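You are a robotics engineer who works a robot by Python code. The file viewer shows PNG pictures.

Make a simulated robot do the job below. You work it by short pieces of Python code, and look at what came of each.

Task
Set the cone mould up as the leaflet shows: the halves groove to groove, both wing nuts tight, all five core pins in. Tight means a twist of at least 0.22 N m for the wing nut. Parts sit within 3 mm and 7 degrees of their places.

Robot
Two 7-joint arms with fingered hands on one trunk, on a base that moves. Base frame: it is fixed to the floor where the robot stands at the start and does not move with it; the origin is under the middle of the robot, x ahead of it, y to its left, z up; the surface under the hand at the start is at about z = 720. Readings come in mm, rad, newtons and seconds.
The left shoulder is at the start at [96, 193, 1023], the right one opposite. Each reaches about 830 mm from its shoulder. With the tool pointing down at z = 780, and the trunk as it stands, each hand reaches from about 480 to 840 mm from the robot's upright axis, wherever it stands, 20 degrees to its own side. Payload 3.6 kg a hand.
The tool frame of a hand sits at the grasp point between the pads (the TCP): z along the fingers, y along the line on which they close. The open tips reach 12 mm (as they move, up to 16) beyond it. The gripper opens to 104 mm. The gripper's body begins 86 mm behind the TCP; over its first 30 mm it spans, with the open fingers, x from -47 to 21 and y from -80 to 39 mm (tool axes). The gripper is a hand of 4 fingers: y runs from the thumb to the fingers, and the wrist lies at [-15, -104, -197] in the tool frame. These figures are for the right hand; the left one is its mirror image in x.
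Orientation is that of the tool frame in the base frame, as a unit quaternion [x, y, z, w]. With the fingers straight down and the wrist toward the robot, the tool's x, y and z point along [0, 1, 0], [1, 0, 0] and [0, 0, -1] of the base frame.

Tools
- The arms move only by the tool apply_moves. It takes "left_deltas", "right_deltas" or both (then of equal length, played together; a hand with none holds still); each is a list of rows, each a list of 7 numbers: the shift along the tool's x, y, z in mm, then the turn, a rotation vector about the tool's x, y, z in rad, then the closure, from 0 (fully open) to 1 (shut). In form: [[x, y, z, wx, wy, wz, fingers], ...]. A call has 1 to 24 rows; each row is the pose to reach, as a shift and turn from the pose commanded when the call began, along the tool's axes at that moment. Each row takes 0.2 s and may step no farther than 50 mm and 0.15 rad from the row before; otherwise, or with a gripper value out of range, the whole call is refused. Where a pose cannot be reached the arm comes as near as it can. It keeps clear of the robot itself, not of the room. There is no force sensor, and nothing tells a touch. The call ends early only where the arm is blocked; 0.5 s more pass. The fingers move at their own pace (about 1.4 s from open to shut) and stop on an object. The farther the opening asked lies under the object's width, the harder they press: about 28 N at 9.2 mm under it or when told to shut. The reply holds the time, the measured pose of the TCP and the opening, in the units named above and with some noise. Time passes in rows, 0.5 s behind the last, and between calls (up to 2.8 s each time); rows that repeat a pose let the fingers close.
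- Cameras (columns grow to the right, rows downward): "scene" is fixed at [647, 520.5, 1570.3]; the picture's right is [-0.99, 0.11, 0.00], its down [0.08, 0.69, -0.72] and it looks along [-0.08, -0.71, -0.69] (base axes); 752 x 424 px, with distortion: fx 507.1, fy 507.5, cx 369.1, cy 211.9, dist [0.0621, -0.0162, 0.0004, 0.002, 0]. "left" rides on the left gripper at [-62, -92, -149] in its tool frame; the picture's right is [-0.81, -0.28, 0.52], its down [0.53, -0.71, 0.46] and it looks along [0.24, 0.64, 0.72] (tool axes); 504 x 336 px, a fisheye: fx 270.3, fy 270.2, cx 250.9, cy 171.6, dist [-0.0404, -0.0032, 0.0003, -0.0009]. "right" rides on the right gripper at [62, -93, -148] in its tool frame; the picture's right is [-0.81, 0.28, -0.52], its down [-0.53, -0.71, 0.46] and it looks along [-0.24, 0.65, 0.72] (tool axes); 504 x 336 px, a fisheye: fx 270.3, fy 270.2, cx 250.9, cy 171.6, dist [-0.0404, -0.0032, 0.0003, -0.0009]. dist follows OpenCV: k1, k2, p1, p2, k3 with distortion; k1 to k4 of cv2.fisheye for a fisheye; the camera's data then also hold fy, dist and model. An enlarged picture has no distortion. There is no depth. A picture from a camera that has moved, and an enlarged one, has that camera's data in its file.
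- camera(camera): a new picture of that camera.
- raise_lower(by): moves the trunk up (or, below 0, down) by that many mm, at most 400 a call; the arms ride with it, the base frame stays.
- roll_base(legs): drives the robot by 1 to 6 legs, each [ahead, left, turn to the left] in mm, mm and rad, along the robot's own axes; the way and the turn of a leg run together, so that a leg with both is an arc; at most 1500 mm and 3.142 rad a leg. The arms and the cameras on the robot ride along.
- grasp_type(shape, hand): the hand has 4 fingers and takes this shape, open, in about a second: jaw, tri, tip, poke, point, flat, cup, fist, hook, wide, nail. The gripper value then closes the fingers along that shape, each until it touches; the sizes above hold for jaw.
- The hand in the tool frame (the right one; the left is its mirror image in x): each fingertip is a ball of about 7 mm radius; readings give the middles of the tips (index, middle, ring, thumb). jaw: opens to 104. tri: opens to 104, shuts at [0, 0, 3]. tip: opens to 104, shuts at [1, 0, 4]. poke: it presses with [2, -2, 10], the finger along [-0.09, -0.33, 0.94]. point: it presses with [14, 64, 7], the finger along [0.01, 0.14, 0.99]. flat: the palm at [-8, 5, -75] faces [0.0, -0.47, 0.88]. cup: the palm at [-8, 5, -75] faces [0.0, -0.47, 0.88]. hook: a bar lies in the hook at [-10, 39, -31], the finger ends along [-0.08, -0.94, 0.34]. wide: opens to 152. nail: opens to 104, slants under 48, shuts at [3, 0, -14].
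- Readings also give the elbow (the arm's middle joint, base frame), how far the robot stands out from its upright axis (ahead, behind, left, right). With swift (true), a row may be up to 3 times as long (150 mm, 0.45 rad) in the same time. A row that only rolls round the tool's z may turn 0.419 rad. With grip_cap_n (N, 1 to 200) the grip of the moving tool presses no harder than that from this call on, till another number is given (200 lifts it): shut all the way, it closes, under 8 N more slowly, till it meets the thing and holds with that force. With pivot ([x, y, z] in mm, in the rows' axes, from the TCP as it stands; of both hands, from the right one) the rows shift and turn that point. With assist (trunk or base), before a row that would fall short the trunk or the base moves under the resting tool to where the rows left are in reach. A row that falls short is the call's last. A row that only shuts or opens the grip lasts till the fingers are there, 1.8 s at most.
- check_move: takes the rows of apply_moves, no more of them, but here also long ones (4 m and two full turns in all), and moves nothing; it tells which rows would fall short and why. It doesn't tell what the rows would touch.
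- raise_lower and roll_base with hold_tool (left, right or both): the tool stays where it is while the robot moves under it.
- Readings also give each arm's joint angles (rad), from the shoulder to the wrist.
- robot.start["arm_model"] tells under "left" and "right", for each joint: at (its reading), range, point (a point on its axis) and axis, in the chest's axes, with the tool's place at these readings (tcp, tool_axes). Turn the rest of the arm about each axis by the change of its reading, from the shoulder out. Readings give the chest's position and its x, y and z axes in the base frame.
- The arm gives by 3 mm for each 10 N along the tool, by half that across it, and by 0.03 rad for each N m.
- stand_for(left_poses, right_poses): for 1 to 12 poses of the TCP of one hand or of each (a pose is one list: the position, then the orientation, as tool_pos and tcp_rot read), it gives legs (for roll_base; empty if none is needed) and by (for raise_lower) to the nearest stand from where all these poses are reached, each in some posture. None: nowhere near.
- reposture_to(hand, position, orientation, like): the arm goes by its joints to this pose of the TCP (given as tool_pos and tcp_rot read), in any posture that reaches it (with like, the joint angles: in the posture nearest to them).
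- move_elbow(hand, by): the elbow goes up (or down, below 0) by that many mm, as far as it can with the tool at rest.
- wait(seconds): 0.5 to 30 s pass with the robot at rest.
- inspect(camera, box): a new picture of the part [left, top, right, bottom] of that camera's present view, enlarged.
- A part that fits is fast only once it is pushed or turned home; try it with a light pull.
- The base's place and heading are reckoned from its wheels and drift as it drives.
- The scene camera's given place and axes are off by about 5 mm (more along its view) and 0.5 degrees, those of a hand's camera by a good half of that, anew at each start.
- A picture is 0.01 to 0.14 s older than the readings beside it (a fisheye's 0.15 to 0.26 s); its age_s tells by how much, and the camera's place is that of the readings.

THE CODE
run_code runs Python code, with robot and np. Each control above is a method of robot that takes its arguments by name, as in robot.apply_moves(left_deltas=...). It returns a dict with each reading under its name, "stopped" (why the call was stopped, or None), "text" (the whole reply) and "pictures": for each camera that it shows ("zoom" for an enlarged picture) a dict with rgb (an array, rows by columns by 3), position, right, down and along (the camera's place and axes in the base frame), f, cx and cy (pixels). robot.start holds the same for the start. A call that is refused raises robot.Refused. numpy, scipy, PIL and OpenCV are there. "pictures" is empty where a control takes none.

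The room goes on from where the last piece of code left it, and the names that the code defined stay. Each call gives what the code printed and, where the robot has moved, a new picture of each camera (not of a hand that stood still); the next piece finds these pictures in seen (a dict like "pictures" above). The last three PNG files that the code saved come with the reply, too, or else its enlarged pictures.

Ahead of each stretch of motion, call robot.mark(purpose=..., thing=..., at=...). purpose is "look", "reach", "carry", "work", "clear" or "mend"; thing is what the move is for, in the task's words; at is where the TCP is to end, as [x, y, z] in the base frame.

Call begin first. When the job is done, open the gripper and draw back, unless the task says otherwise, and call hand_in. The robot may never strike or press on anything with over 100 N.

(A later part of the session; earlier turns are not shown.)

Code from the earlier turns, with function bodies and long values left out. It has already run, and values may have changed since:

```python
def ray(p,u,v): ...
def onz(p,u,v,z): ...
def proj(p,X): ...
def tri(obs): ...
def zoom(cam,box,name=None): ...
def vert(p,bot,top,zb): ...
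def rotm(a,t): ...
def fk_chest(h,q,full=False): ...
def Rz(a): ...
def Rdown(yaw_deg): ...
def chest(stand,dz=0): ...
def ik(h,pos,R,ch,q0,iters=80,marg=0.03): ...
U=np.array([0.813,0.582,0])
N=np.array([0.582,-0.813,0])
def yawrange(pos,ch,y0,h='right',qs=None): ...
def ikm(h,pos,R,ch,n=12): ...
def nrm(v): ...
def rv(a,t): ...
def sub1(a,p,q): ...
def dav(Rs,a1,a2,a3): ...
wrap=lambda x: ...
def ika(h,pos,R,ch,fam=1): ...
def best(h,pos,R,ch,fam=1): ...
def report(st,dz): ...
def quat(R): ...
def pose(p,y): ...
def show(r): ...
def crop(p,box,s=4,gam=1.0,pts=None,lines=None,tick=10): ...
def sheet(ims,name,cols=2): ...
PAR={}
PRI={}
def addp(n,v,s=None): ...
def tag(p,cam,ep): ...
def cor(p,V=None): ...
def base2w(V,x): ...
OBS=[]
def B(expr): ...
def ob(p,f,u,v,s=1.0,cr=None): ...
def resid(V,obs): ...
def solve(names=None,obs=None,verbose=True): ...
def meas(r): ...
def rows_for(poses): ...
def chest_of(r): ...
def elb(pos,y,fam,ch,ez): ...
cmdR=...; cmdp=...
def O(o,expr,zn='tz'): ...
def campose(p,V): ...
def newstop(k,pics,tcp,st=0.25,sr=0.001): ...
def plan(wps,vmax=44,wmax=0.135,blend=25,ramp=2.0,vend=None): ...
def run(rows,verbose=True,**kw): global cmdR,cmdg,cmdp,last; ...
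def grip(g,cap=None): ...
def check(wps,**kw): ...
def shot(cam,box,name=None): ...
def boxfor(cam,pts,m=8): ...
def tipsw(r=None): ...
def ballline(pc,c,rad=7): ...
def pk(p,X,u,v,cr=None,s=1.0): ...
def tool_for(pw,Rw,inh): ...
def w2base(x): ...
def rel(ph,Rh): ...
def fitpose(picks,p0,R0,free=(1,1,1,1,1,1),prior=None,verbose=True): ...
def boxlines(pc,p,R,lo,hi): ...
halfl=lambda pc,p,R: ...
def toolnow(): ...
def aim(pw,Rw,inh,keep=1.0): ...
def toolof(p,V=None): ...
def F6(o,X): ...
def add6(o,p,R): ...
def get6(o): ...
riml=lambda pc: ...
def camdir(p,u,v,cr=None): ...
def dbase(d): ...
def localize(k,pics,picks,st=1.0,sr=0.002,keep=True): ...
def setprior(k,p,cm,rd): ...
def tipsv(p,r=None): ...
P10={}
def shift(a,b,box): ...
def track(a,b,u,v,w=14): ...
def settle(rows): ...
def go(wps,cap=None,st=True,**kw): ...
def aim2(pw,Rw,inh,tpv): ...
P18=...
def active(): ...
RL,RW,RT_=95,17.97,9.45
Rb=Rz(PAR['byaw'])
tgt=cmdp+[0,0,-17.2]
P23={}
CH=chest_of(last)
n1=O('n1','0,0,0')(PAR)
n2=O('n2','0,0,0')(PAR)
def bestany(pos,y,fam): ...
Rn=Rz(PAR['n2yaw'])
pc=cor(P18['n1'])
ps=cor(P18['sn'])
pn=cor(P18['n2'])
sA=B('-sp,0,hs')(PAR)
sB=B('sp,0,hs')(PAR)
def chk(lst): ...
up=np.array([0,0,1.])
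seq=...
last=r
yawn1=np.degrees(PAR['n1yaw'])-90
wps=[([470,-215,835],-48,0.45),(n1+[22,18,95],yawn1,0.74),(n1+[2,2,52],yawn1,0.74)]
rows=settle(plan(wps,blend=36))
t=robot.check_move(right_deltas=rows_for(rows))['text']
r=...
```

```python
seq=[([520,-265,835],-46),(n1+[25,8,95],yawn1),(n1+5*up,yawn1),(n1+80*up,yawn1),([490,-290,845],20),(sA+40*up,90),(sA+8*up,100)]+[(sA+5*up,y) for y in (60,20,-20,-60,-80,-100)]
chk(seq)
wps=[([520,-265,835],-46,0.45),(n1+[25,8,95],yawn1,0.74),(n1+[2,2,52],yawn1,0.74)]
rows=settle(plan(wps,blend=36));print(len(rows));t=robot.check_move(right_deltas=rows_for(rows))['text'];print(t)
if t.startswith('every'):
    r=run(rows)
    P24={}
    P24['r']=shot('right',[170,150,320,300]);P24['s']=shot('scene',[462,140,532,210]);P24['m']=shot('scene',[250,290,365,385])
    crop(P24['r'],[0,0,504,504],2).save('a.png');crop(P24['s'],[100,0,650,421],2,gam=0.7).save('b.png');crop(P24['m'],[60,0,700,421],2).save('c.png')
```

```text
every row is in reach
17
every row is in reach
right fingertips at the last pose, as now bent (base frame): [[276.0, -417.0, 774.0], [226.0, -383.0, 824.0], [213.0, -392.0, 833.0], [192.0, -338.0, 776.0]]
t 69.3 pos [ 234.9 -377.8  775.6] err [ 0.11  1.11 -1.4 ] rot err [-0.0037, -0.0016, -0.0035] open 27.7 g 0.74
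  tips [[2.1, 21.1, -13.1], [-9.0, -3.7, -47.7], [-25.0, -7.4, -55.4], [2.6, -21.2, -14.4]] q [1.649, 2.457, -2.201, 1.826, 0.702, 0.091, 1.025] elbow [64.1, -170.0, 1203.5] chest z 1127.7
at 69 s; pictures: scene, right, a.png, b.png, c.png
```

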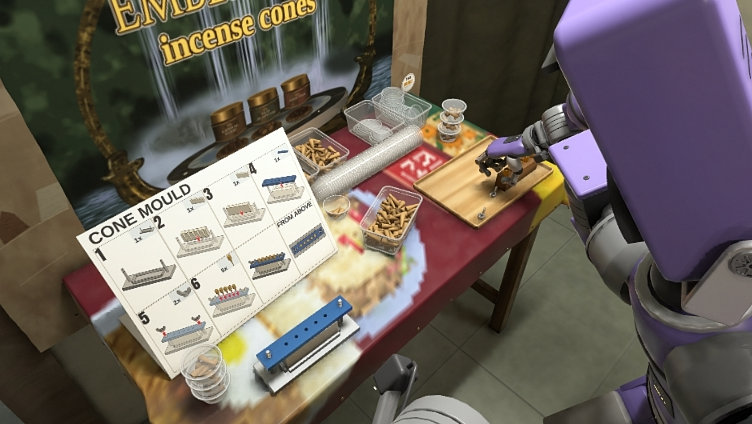

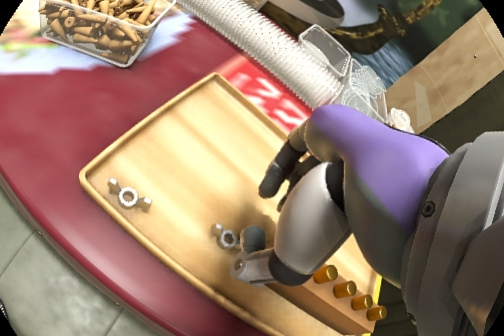

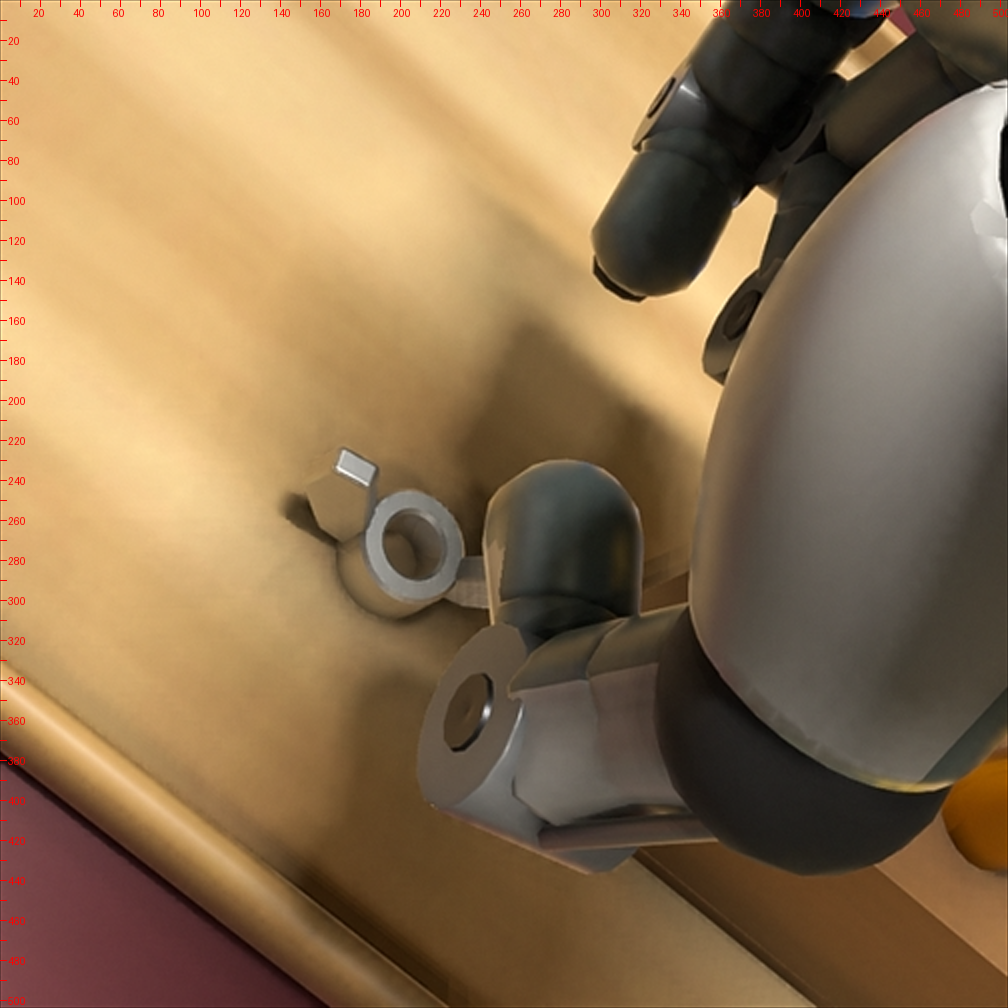

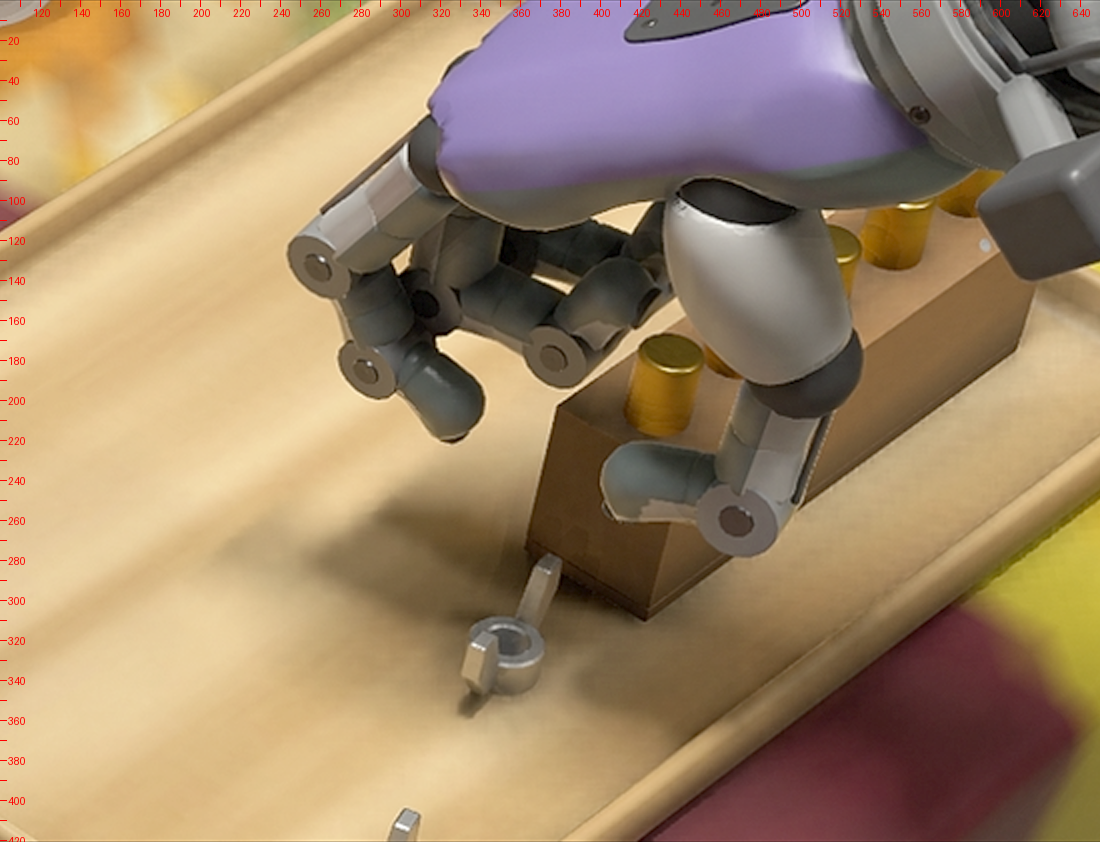

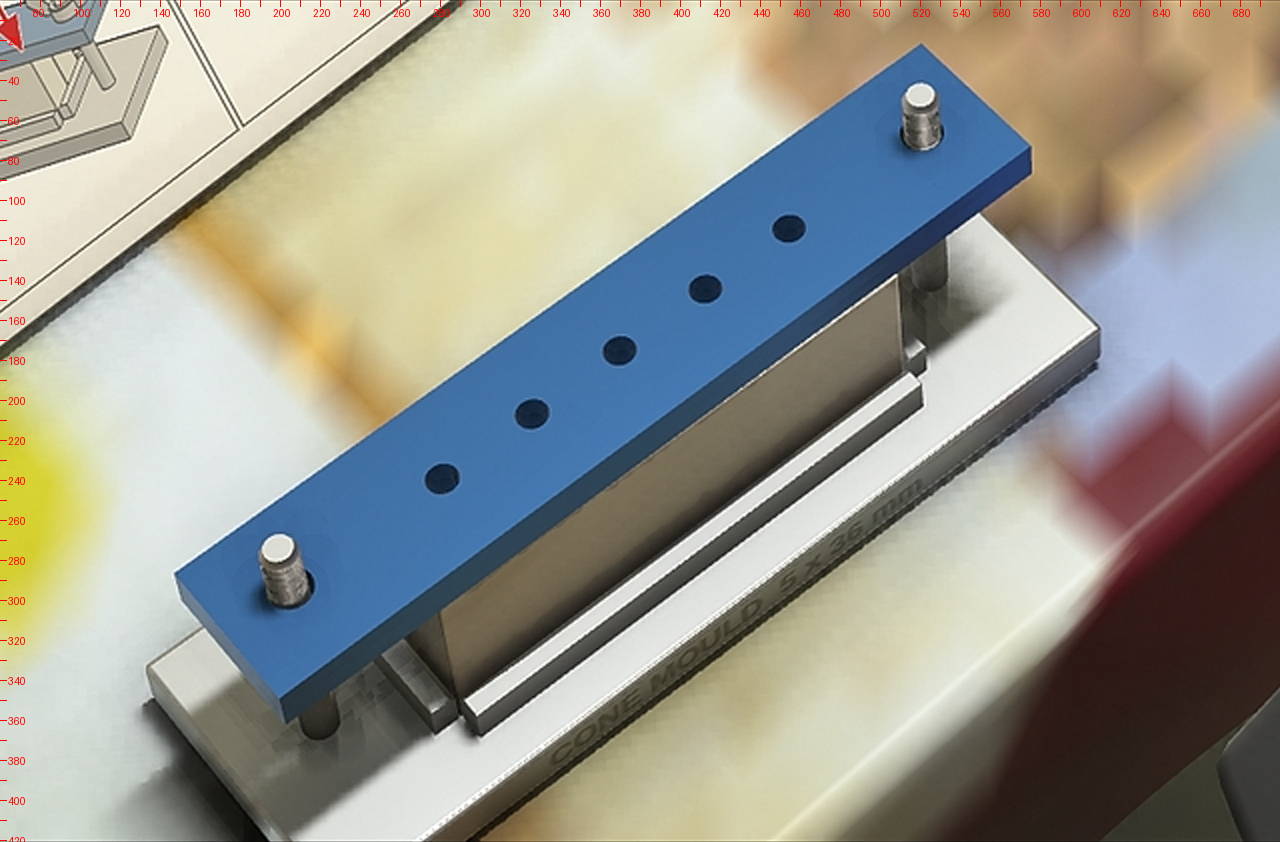

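```python
c=(0,0,2)
P24['n2']=shot('right',[70,140,190,260]);P24['rk']=shot('right',[300,245,400,336])
newstop('k24',P24.values(),last['right_tool_pos'],1.0,0.002);setprior('k24',P24['r'],cmdp,last['right_tool_pos'])
n0=len(OBS)
ob(P24['r'],O('n1','0,0,nh'),414,544,1.0,c);ob(P24['r'],O('n1','nw,0,nz'),357,467,1.0,c)
solve([f'k24_{a}{i}' for a in 'tr' for i in range(3)],OBS[n0:])
tpv=toolof(P24['r'],PAR);print('vis-cmd',tpv[0]-cmdp)
pr,ps=cor(P24['r']),cor(P24['s'])
uv=lambda u,v,l=0:(l+(u-.5)/2,(v-.5)/2)
for nm,a,b in [('thumb knuckle',(468,712),(736,521)),('index DIP',(661,97),(365,370)),('middle DIP',(741,314),(553,357)),('thumb ball',(563,536),(641,481)),('index ball',(656,232),(449,402))]:
    X,e=tri([(pr,*uv(*a)),(ps,*uv(*b,100))]);print(nm,tpv[1].T@(X-tpv[0]),e)
# rim: outer top line seen in both
for h in (6,8,10,12,14):
    z=PAR['tz']+h
    print(h,'scene n',[round(onz(ps,*uv(*q,100),z)@N,1) for q in [(700,755),(1000,522)]],'right n',[round(onz(pr,*uv(*q),z)@N,1) for q in [(30,725),(350,975)]])
sheet([crop(P24[k],[0,0,504,504],1) for k in ('n2','rk')],'a.png')
```

```text
k24_t0=0.3011(0.2) k24_t1=1.661(0.34) k24_t2=0.1045(0.53) k24_r0=0.0001335(0.002) k24_r1=-3.832e-05(0.002) k24_r2=-2.829e-05(0.002)
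rms 0.14825567700418293
vis-cmd [ 0.07  0.11 -0.83]
thumb knuckle [  9.32 -43.57 -20.95] [0.2, 0.2]
index DIP [  8.62  37.44 -17.76] [0.3, 0.3]
middle DIP [ -1.63   3.45 -31.61] [0.1, 0.1]
thumb ball [  3.44 -21.22 -15.99] [0.4, 0.4]
index ball [  2.7   21.09 -14.32] [0.2, 0.2]
6 scene n [np.float64(398.2), np.float64(400.4)] right n [np.float64(396.9), np.float64(397.3)]
8 scene n [np.float64(397.1), np.float64(399.3)] right n [np.float64(396.3), np.float64(396.7)]
10 scene n [np.float64(396.1), np.float64(398.3)] right n [np.float64(395.7), np.float64(396.1)]
12 scene n [np.float64(395.0), np.float64(397.2)] right n [np.float64(395.1), np.float64(395.4)]
14 scene n [np.float64(393.9), np.float64(396.1)] right n [np.float64(394.5), np.float64(394.8)]
at 69 s; pictures: a.png
```

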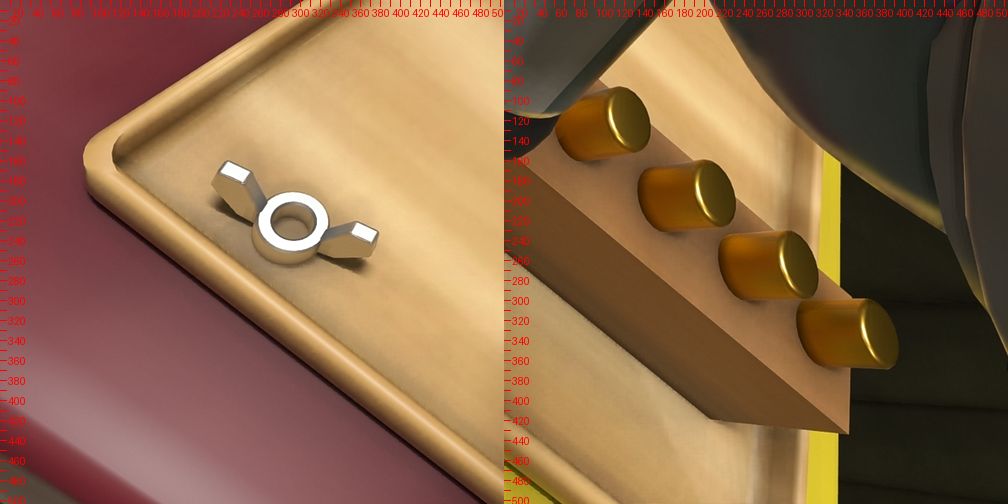

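```python
n1=O('n1','0,0,0')(PAR)
Rn1=Rdown(-13);tgt=n1-Rn1@[2.6,0,-14.3]+[0,0,7.4];print(tgt)
robot.mark(purpose='reach',thing='first wing nut',at=tgt.tolist())
r=go([(tgt+[0,0,27],Rn1,0.775),(tgt,Rn1,0.775)],vmax=14,wmax=0.12,blend=8,vend=3)
P25={}
P25['r']=shot('right',[205,165,305,265]);P25['s']=shot('scene',[470,165,520,212])
crop(P25['r'],[0,0,504,504],2,gam=0.8).save('a.png');crop(P25['s'],[100,0,650,421],2,gam=0.7).save('b.png')
```

```text
[ 232.21 -383.44  718.1 ]
t 71.4 pos [ 233.8 -382.1  717.3] err [ 1.59  1.34 -0.8 ] rot err [-0.0019, -0.0041, -0.0041] open 24.2 g 0.775
  tips [[2.6, 19.7, -13.6], [-9.0, -3.7, -47.7], [-25.0, -7.4, -55.4], [2.7, -20.1, -14.9]] q [1.745, 2.187, -2.468, 1.431, 0.51, 0.595, 0.88] elbow [109.4, -218.7, 1156.8] chest z 1127.7
at 71 s; pictures: scene, right, a.png, b.png
```

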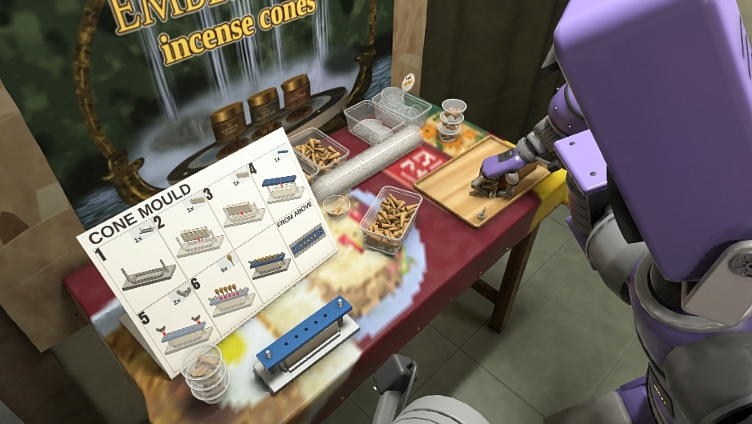

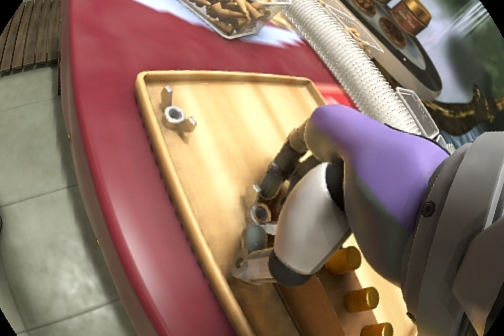

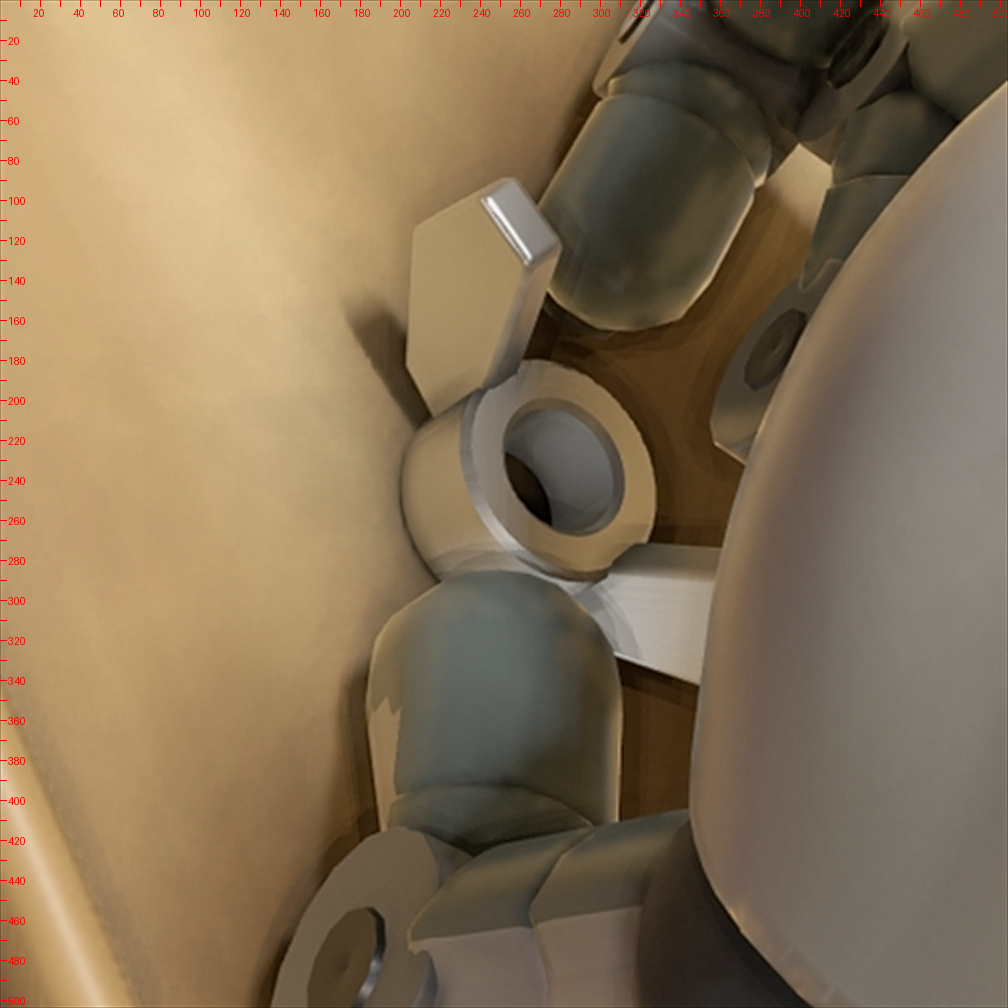

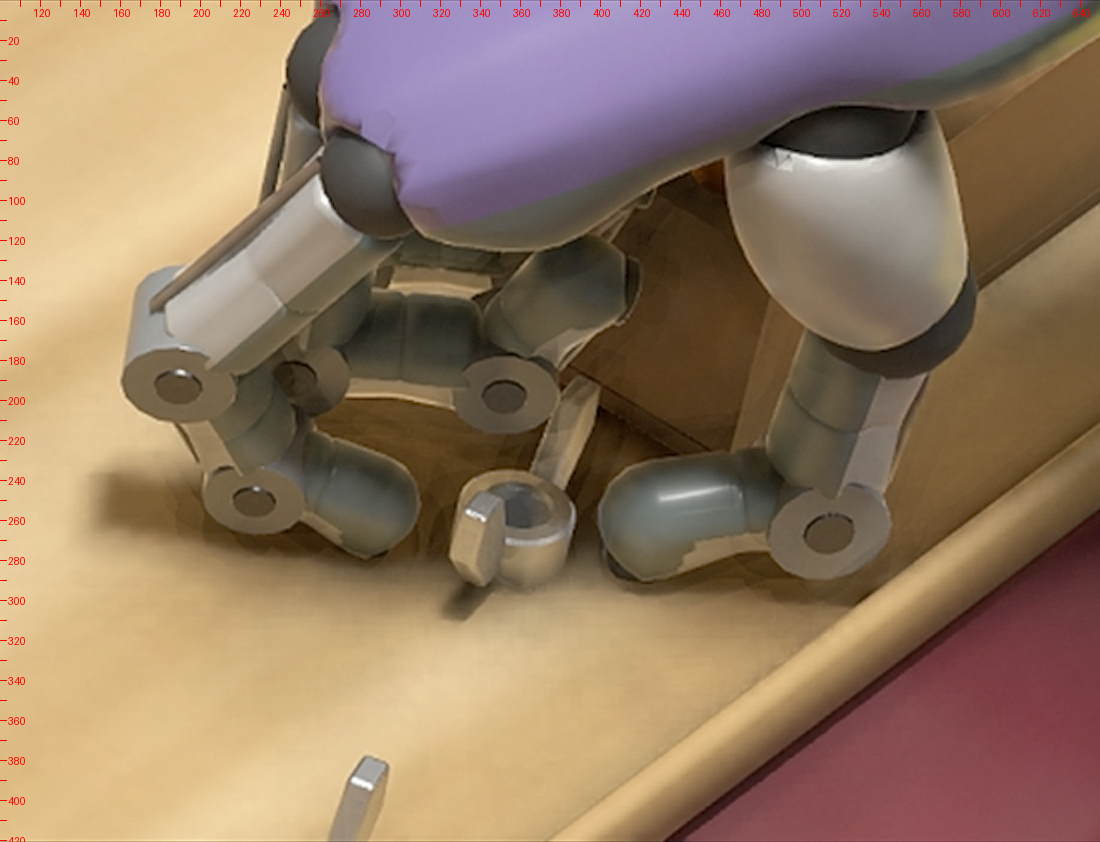

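```python
c=(0,0,2)
newstop('k25',P25.values(),last['right_tool_pos'],1.0,0.002);setprior('k25',P25['r'],cmdp,last['right_tool_pos'])
n0=len(OBS)
ob(P25['r'],O('n1','0,0,nh'),564,468,1.0,c);ob(P25['r'],O('n1','nw,0,nz'),521,222,1.0,c)
solve([f'k25_{a}{i}' for a in 'tr' for i in range(3)],OBS[n0:])
tpv=toolof(P25['r'],PAR);print('vis-cmd',tpv[0]-cmdp,'nut in tool',tpv[1].T@(n1-tpv[0]))
pr,ps=cor(P25['r']),cor(P25['s'])
for nm,a,b in [('thumb ball',(495,695),(660,518)),('index ball',(648,228),(363,502)),('hub top',(564,468),(517,507))]:
    X,e=tri([(pr,*uv(*a)),(ps,*uv(*b,100))]);print(nm,'rel nut (tool axes)',tpv[1].T@(X-n1),e)
```

```text
k25_t0=-0.1899(0.33) k25_t1=0.6798(0.31) k25_t2=0.1352(0.5) k25_r0=0.0006479(0.002) k25_r1=5.845e-06(0.002) k25_r2=-0.0004599(0.002)
rms 1.0714567284242522
vis-cmd [ 1.51 -0.12  0.53] nut in tool [ 2.38 -1.48 -6.37]
thumb ball rel nut (tool axes) [  1.03 -18.99  -9.67] [0.5, 0.5]
index ball rel nut (tool axes) [-0.08 21.63 -7.7 ] [1.0, 1.0]
hub top rel nut (tool axes) [-0.09  0.1  -7.99] [0.0, 0.0]
at 71 s; pictures: none, as the robot has not moved
```

```python
Rt=Rn1@rotm([1,0,0],np.radians(-2));piv=np.array([2.6,15,-14.])
tgt=cmdp+Rn1@piv-Rt@piv+Rn1@[0,-1.3,0.3]
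robot.mark(purpose='reach',thing='first wing nut',at=tgt.tolist())
r=run([(tgt,Rt,0.8)],verbose=False,grip_cap_n=8)
r=grip(1.0,cap=8)
P26={}
P26['r']=shot('right',[205,165,305,265]);P26['s']=shot('scene',[470,165,520,212])
robot.mark(purpose='carry',thing='first wing nut',at=(sA+[0,0,5]).tolist())
r=go([(cmdp+[0,0,20],cmdR,1)],vmax=8)
P27={}
P27['r']=shot('right',[205,165,305,265]);P27['s']=shot('scene',[470,160,520,207])
sheet([crop(P26['r'],[0,0,504,504],1,gam=0.8,tick=0),crop(P26['s'],[100,0,650,421],1,gam=0.7,tick=0)],'c.png')
crop(P27['r'],[0,0,504,504],2,gam=0.8).save('a.png');crop(P27['s'],[100,0,650,421],2,gam=0.7).save('b.png')
```

```text
t 73.5 pos [ 232.4 -383.   716. ] err [ 0.97  0.26 -1.29] rot err [0.0013, 0.0006, -0.0057] open 11.5 g 1.0
  tips [[2.6, 12.4, -13.9], [-8.4, -3.9, -52.4], [-26.0, -7.2, -60.6], [3.4, -13.7, -15.6]] q [1.784, 2.201, -2.492, 1.412, 0.511, 0.623, 0.862] elbow [106.7, -214.7, 1150.5] chest z 1127.7
t 74.8 pos [ 231.5 -381.8  737.7] err [0.07 1.46 0.41] rot err [0.0013, 0.0006, -0.0057] open 10.8 g 1
  tips [[3.0, 12.1, -13.7], [-8.9, -3.0, -58.2], [-24.6, -5.3, -65.2], [3.0, -14.2, -15.4]] q [1.696, 2.229, -2.417, 1.461, 0.508, 0.628, 0.881] elbow [105.9, -210.2, 1168.4] chest z 1127.7
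at 75 s; pictures: scene, right, c.png, a.png, b.png
```

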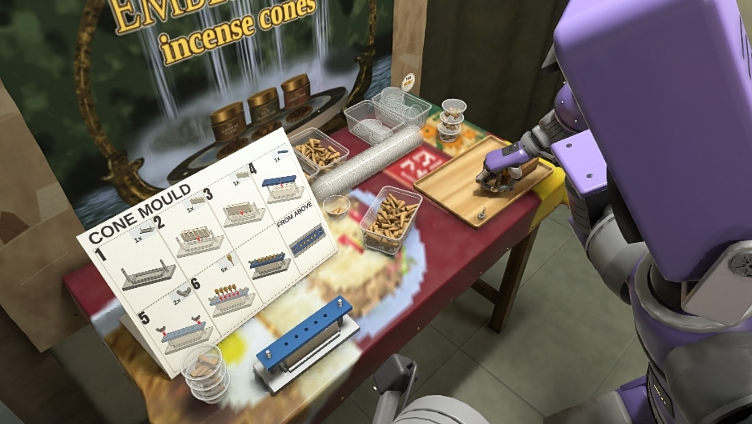

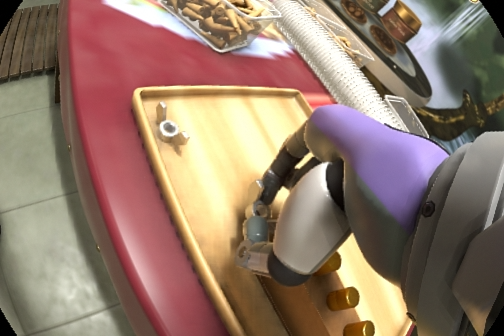

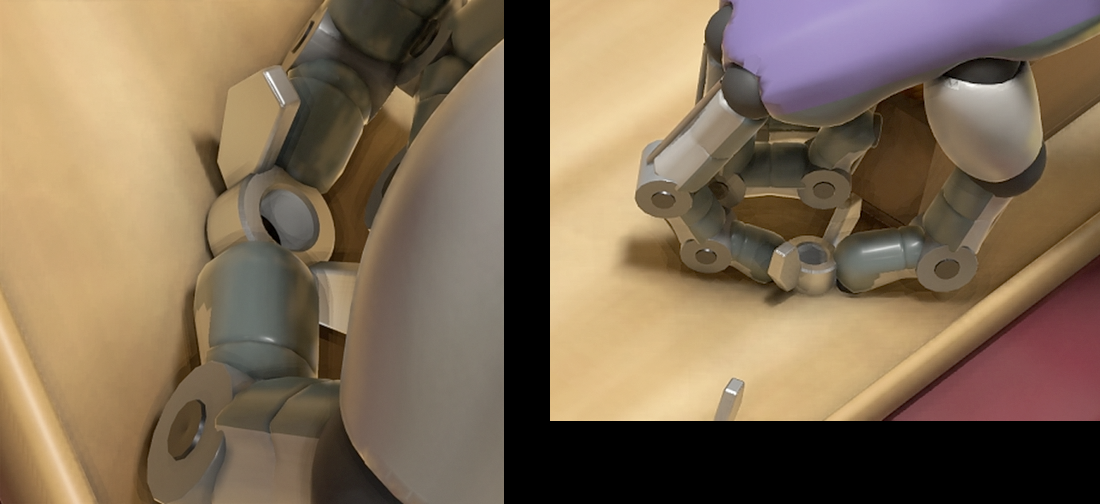

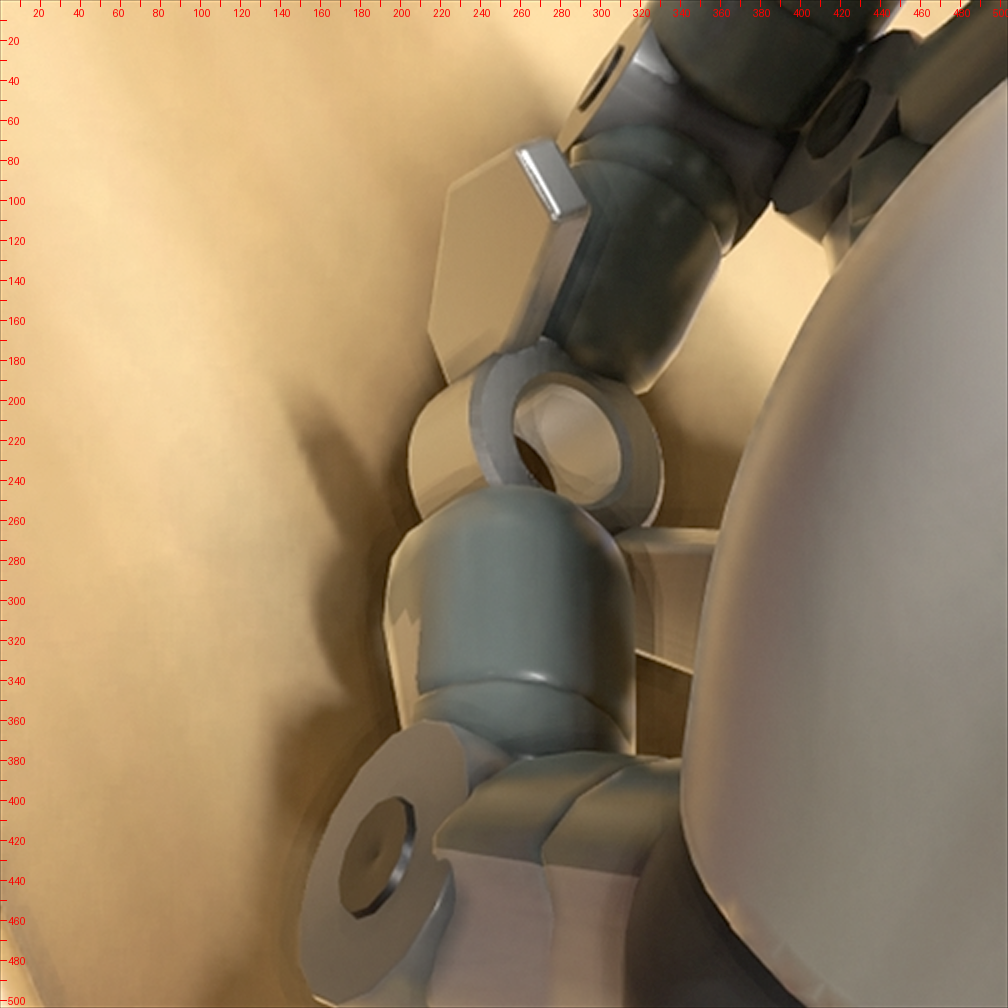

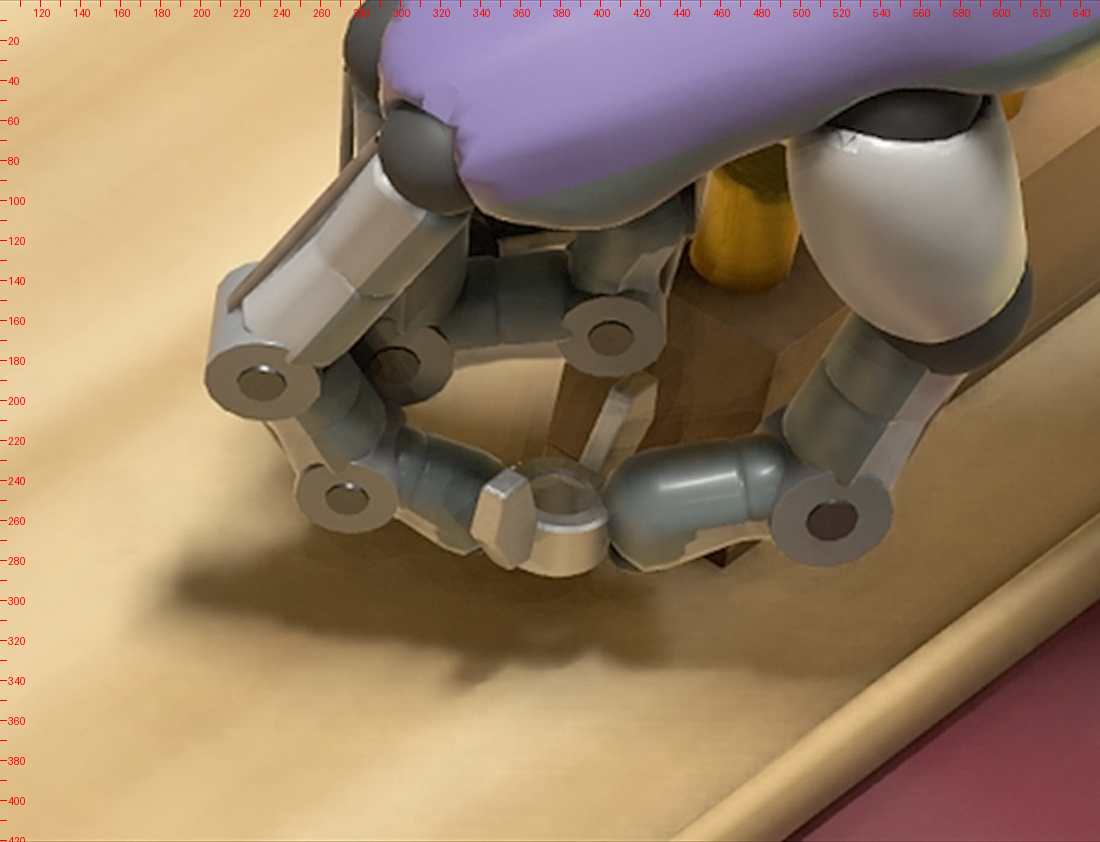

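```python
NH,NW,NZ=PAR['nh'],PAR['nw'],PAR['nz']
c=(0,0,2)
newstop('k27',P27.values(),last['right_tool_pos'],1.0,0.002);setprior('k27',P27['r'],cmdp,last['right_tool_pos'])
for i in range(3): PAR[f'k27_t{i}']=PRI[f'k27_t{i}']
pks=[pk(P27['r'],X,u,v,c,1.0) for X,u,v in [((0,0,NH),566,440),((NW,0,NZ),552,178)]]+[pk(P27['s'],X,u,v,(100,0,2),1.0) for X,u,v in [((0,0,NH),560,493),((NW,0,NZ),506,484),((-NW,0,NZ),636,381)]]
ph,Rh=fitpose(pks,n1+[0,0,20],Rz(PAR['n1yaw']+0.1))
tp,tR=toolof(P27['r'],PAR);inh=(tR.T@(ph-tp),tR.T@Rh);print(inh)
def circ(pc,p,R,r,z,n=40):
    t=np.linspace(0,2*np.pi,n);return proj(pc,np.c_[r*np.cos(t),r*np.sin(t),np.full(n,z)]@R.T+p)
WING=np.array([(7.6,9),(12.5,19.3),(18,19.3),(19.1,12.3),(11.2,2.5),(7.6,1.5)])
def nutl(pc,p,R):
    L=[circ(pc,p,R,7.9,0.3),circ(pc,p,R,7.9,NH-0.4),circ(pc,p,R,5,NH)]
    for s in (1,-1):
        for y in (2.1,-2.1): L.append(proj(pc,np.c_[s*WING[:,0],np.full(len(WING),y),WING[:,1]]@R.T+p))
    return L
sheet([crop(P27['r'],[150,50,400,370],2,gam=0.8,tick=0,lines=nutl(cor(P27['r']),ph,Rh)),crop(P27['s'],[310,170,450,310],4,gam=0.7,tick=0,lines=nutl(cor(P27['s']),ph,Rh))],'a.png')
sA=B('-sp,0,hs')(PAR)
for y0 in (130,110):
  for mid in [([490,-290,835],20),([500,-290,835],-10),([480,-300,835],50)]:
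    seq=[(cmdp+60*up,-13),mid,(sA+40*up,y0-15),(sA+3*up,y0)]+[(sA-6*up,y) for y in (90,60,20,-20,-60,-80,-100)]
    print(y0,mid[1],end=' ');chk(seq)
```

```text
fit pos [ 230.79 -379.69  745.16] ypr [37.55  0.83  0.98] sd [0.2619, 0.2668, 0.18, 0.0157, 0.0186, 0.013] 
  res [-0.1, 0.9, -0.7, -0.6, -0.7, -0.1, -0.1, -1.4, -0.0, 0.0]
(array([ 3.33, -0.88, -7.9 ]), array([[ 0.77,  0.63,  0.  ],
       [ 0.63, -0.77,  0.06],
       [ 0.04, -0.04, -1.  ]]))
130 20 every row is in reach
130 -10 every row is in reach
130 50 every row is in reach
110 20 every row is in reach
110 -10 every row is in reach
110 50 every row is in reach
at 75 s; pictures: scene, a.png
```

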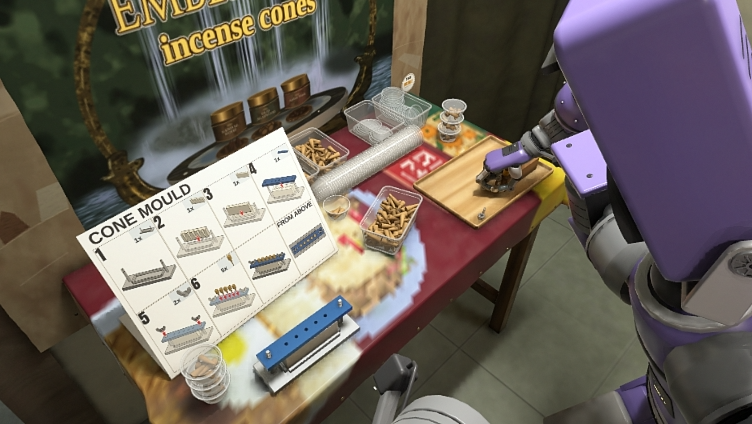

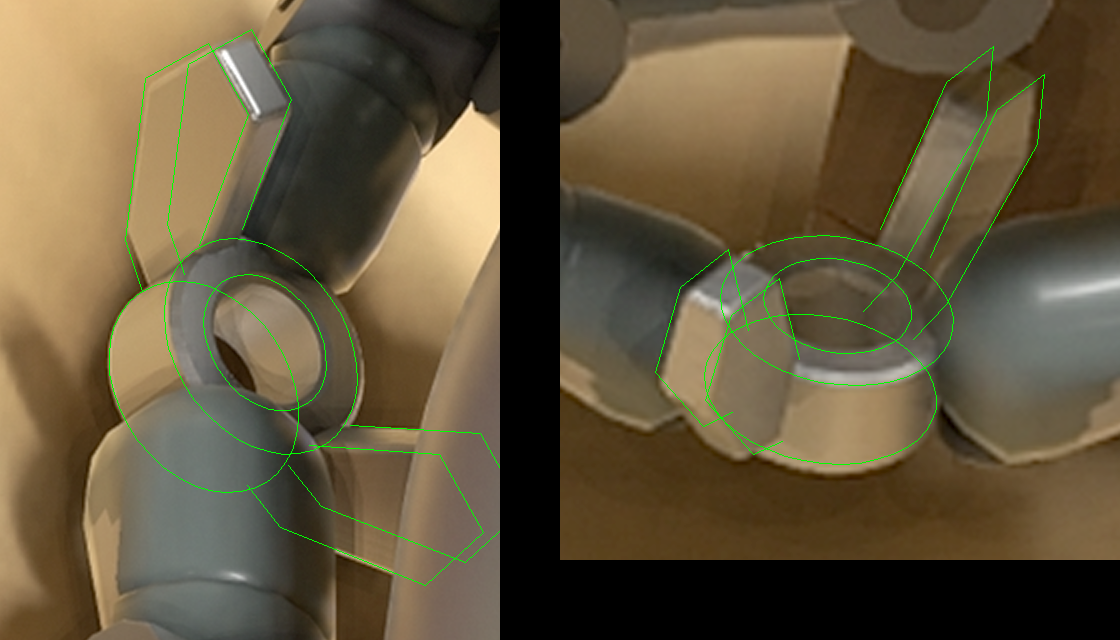

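```python
def yawof(R): return np.degrees(np.arctan2(R[1,1],R[0,1]))
def nutpose(pw,yaw,inh):
    """tool pose with the held part upright at pw and the tool at about this yaw"""
    _,Rt=tool_for(pw,np.eye(3),inh);Rt=Rz(np.radians(yaw-yawof(Rt)))@Rt
    return np.array(pw)-Rt@inh[0],Rt
Y0=125
pT,RT=nutpose(sA+7*up,Y0,inh);print(pT,yawof(RT))
wps=[(cmdp+[0,0,62],cmdR,1),(*nutpose([490,-290,835],45,inh),1),(*nutpose(sA+[-6,-10,40],Y0-6,inh),1),(pT,RT,1)]
rows=settle(plan(wps,blend=30,vend=3.5));print(len(rows))
t=robot.check_move(right_deltas=rows_for(rows[:24]))['text'];print(t)
if t.startswith('every'):
    robot.mark(purpose='carry',thing='first wing nut',at=pT.tolist())
    r=run(rows)
    P28={}
    P28['r']=shot('right',[195,165,295,265]);P28['s']=shot('scene',[305,265,375,330])
    crop(P28['r'],[0,0,504,504],2,gam=0.8).save('a.png');crop(P28['s'],[100,0,650,421],2,gam=0.7).save('b.png')
```

```text
[639.08 -41.22 799.4 ] 124.99999999999999
23
every row is in reach
right fingertips at the last pose, as now bent (base frame): [[630.0, -33.0, 813.0], [650.0, -41.0, 857.0], [665.0, -34.0, 864.0], [645.0, -55.0, 814.0]]
t 79.6 pos [638.4 -40.  801.1] err [-0.68  1.22  1.7 ] rot err [0.0033, 0.0017, -0.0035] open 10.7 g 1
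  tips [[3.4, 11.9, -14.3], [-8.9, -3.0, -58.2], [-24.6, -5.3, -65.2], [3.0, -14.2, -15.4]] q [1.344, 0.927, -0.77, 1.408, -1.333, 1.81, 1.361] elbow [435.0, -185.2, 989.4] chest z 1127.8
at 80 s; pictures: scene, right, a.png, b.png
```

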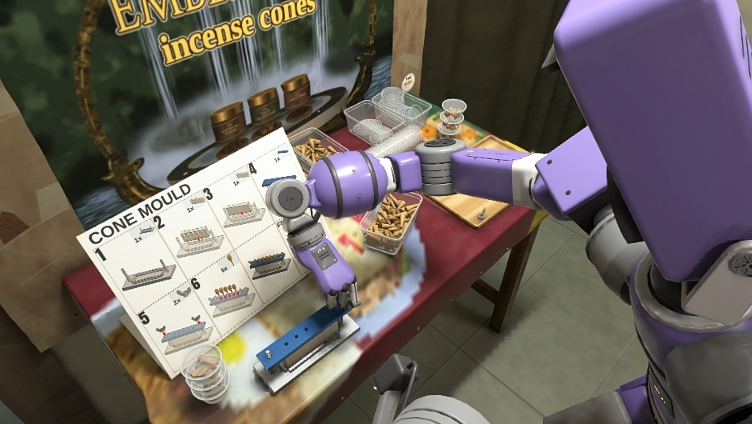

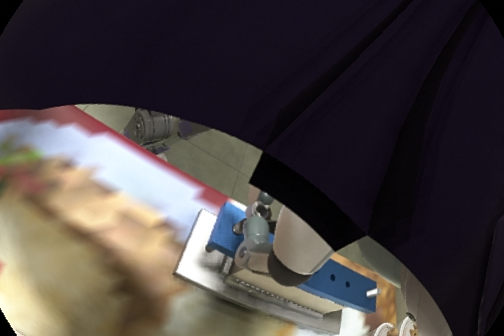

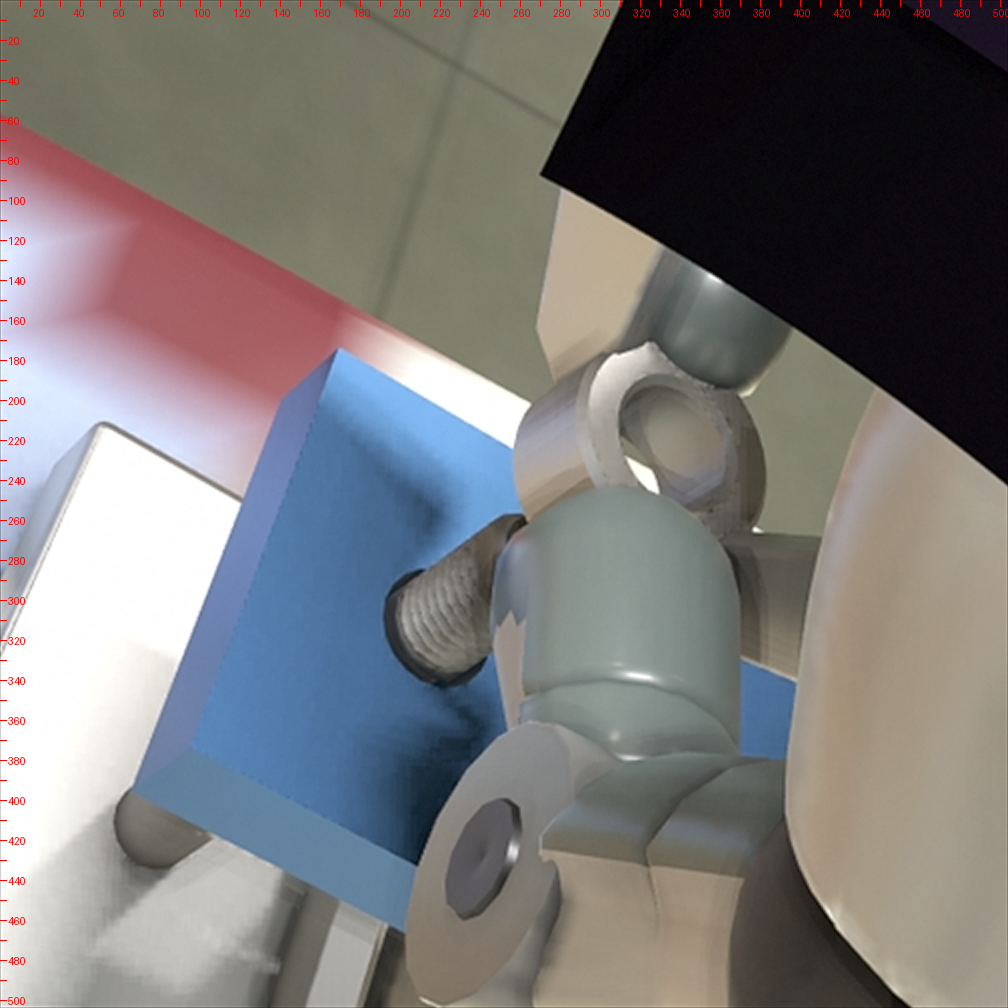

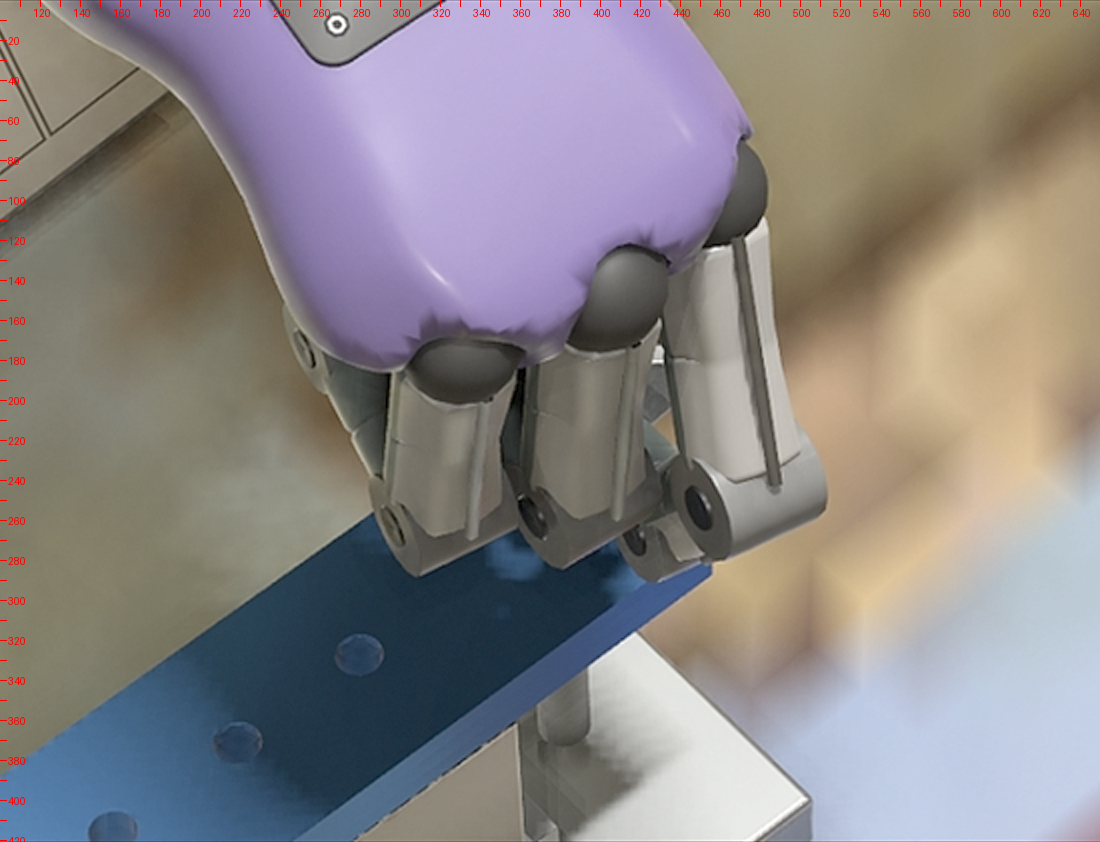

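```python
def turnrows(pw,y0,y1,inh,step=20,dz=0):
    n=int(np.ceil(abs(y1-y0)/step));return [(*nutpose(np.array(pw)+[0,0,dz*k/n],y0+(y1-y0)*k/n,inh),1) for k in range(1,n+1)]
rows=turnrows(sA,125,-100,inh,15)
print([round(yawof(r_[1])) for r_ in rows]);print(robot.check_move(right_deltas=rows_for(rows))['text'])
rows=turnrows(sA,125,260,inh,15)
print([round(yawof(r_[1])) for r_ in rows]);print(robot.check_move(right_deltas=rows_for(rows))['text'])
```

```text
[110, 95, 80, 65, 50, 35, 20, 5, -10, -25, -40, -55, -70, -85, -100]
right hand would fall short: row 9, 10, 11, 12, 13 (row 9: joint 5, 7 at its end (1 is at the shoulder); short by 1.0 mm and 0.122 rad; another posture of the arm reaches the last pose; with assist the robot looks for a place from which the rows are in reach)
right fingertips at the last pose, as now bent (base frame): [[635.0, -56.0, 807.0], [626.0, -37.0, 850.0], [610.0, -32.0, 857.0], [639.0, -31.0, 807.0]]
[140, 155, 170, -175, -160, -145, -130, -115, -100]
every row is in reach
right fingertips at the last pose, as now bent (base frame): [[635.0, -56.0, 807.0], [626.0, -37.0, 850.0], [610.0, -32.0, 857.0], [639.0, -31.0, 807.0]]
at 80 s; pictures: scene
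```

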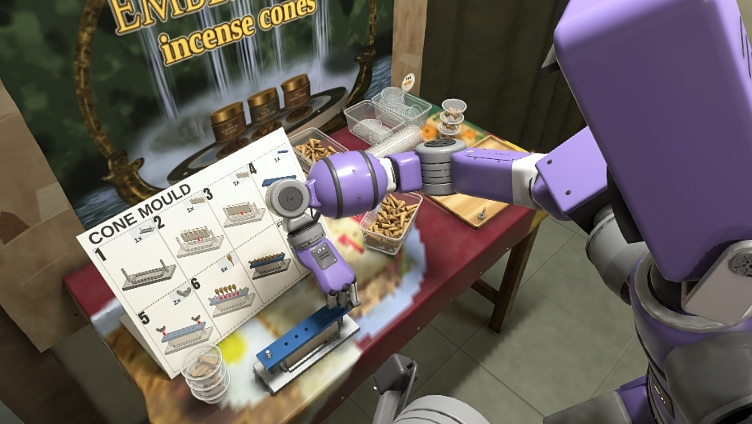

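```python
c=(60,0,2)
pkb=[pk(P24['m'],X,u,v,c,0.7) for X,u,v in [((RL,-RW,RT_),174,573),((RL,RW,RT_),279,697),((RL,RW,0),285,724),((-RL,-RW,RT_),921,43),((-RL,RW,RT_),1032,146),((-RL,RW,0),1032,173),((44,0,RT_),442,479),((22,0,RT_),532,414),((0,0,RT_),619.5,351),((-22,0,RT_),705,289),((-44,0,RT_),789,228)]]
pbar,Rbar_=fitpose(pkb,base2w(PAR,(0,0,41.1)),Rb,free=(1,1,0,0,0,1));rel(pbar,Rbar_)
pm=cor(P24['m']);print('stud tops pred',[(proj(pm,X)[0]-[60,0])*2+.5 for X in (sA,sB)],'seen (920,95) (279,548)')
def BAR(X):
    W=pbar+Rbar_@np.array(X,float);f=lambda V:W;f.name='bar'+str(X);return f
P28['B']=shot('right',[315,255,395,335]);P28['L']=shot('right',[165,200,265,300])
sheet([crop(P28[k],[0,0,504,504],1,gam=0.8) for k in 'BL'],'a.png')
c=(0,0,2)
localize('k28',P28.values(),[(P28['r'],BAR(X),u,v,1.2,c) for X,u,v in [((-RL,RW,RT_),339,348),((-RL,-RW,RT_),188,748),((-RL,-RW,0),133,790),((-RL,RW,0),281,401),((-80,0,RT_),438,627)]],keep=False)
print('vis-cmd',toolof(P28['r'],PAR)[0]-cmdp)
print([proj(cor(P28['B']),X)[0] for X in (sB,BAR((44,0,RT_))(PAR),BAR((RL,-RW,RT_))(PAR))])
```

```text
fit pos [701.98   1.5  775.7 ] ypr [36.04  0.    0.  ] sd [0.085, 0.0996, 0.0013] 
  res [0.0, -0.1, 0.0, 0.4, 0.3, -0.9, 0.2, 0.7, -0.8, 0.1, -0.3, -0.4, 0.3, -0.3, 0.1, -0.0, 0.1, -0.1, 0.2, 0.2, -0.1, 0.7]
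in base frame [-0.67 -0.61 41.1 ] ypr [0.42 0.   0.  ]
stud tops pred [array([920.5,  95.5]), array([277.86, 548.54])] seen (920,95) (279,548)
k28_t0=1.337(0.11) k28_t1=-0.657(0.44) k28_t2=-0.7958(0.66) k28_r0=0.0001541(0.002) k28_r1=0.0002873(0.002) k28_r2=-0.0002607(0.0019)
rms 0.7093289994545062
vis-cmd [-1.27  0.51  1.03]
[array([340.9, 203.5]), array([166.81, 149.29]), array([334.33, 322.96])]
at 80 s; pictures: a.png
```

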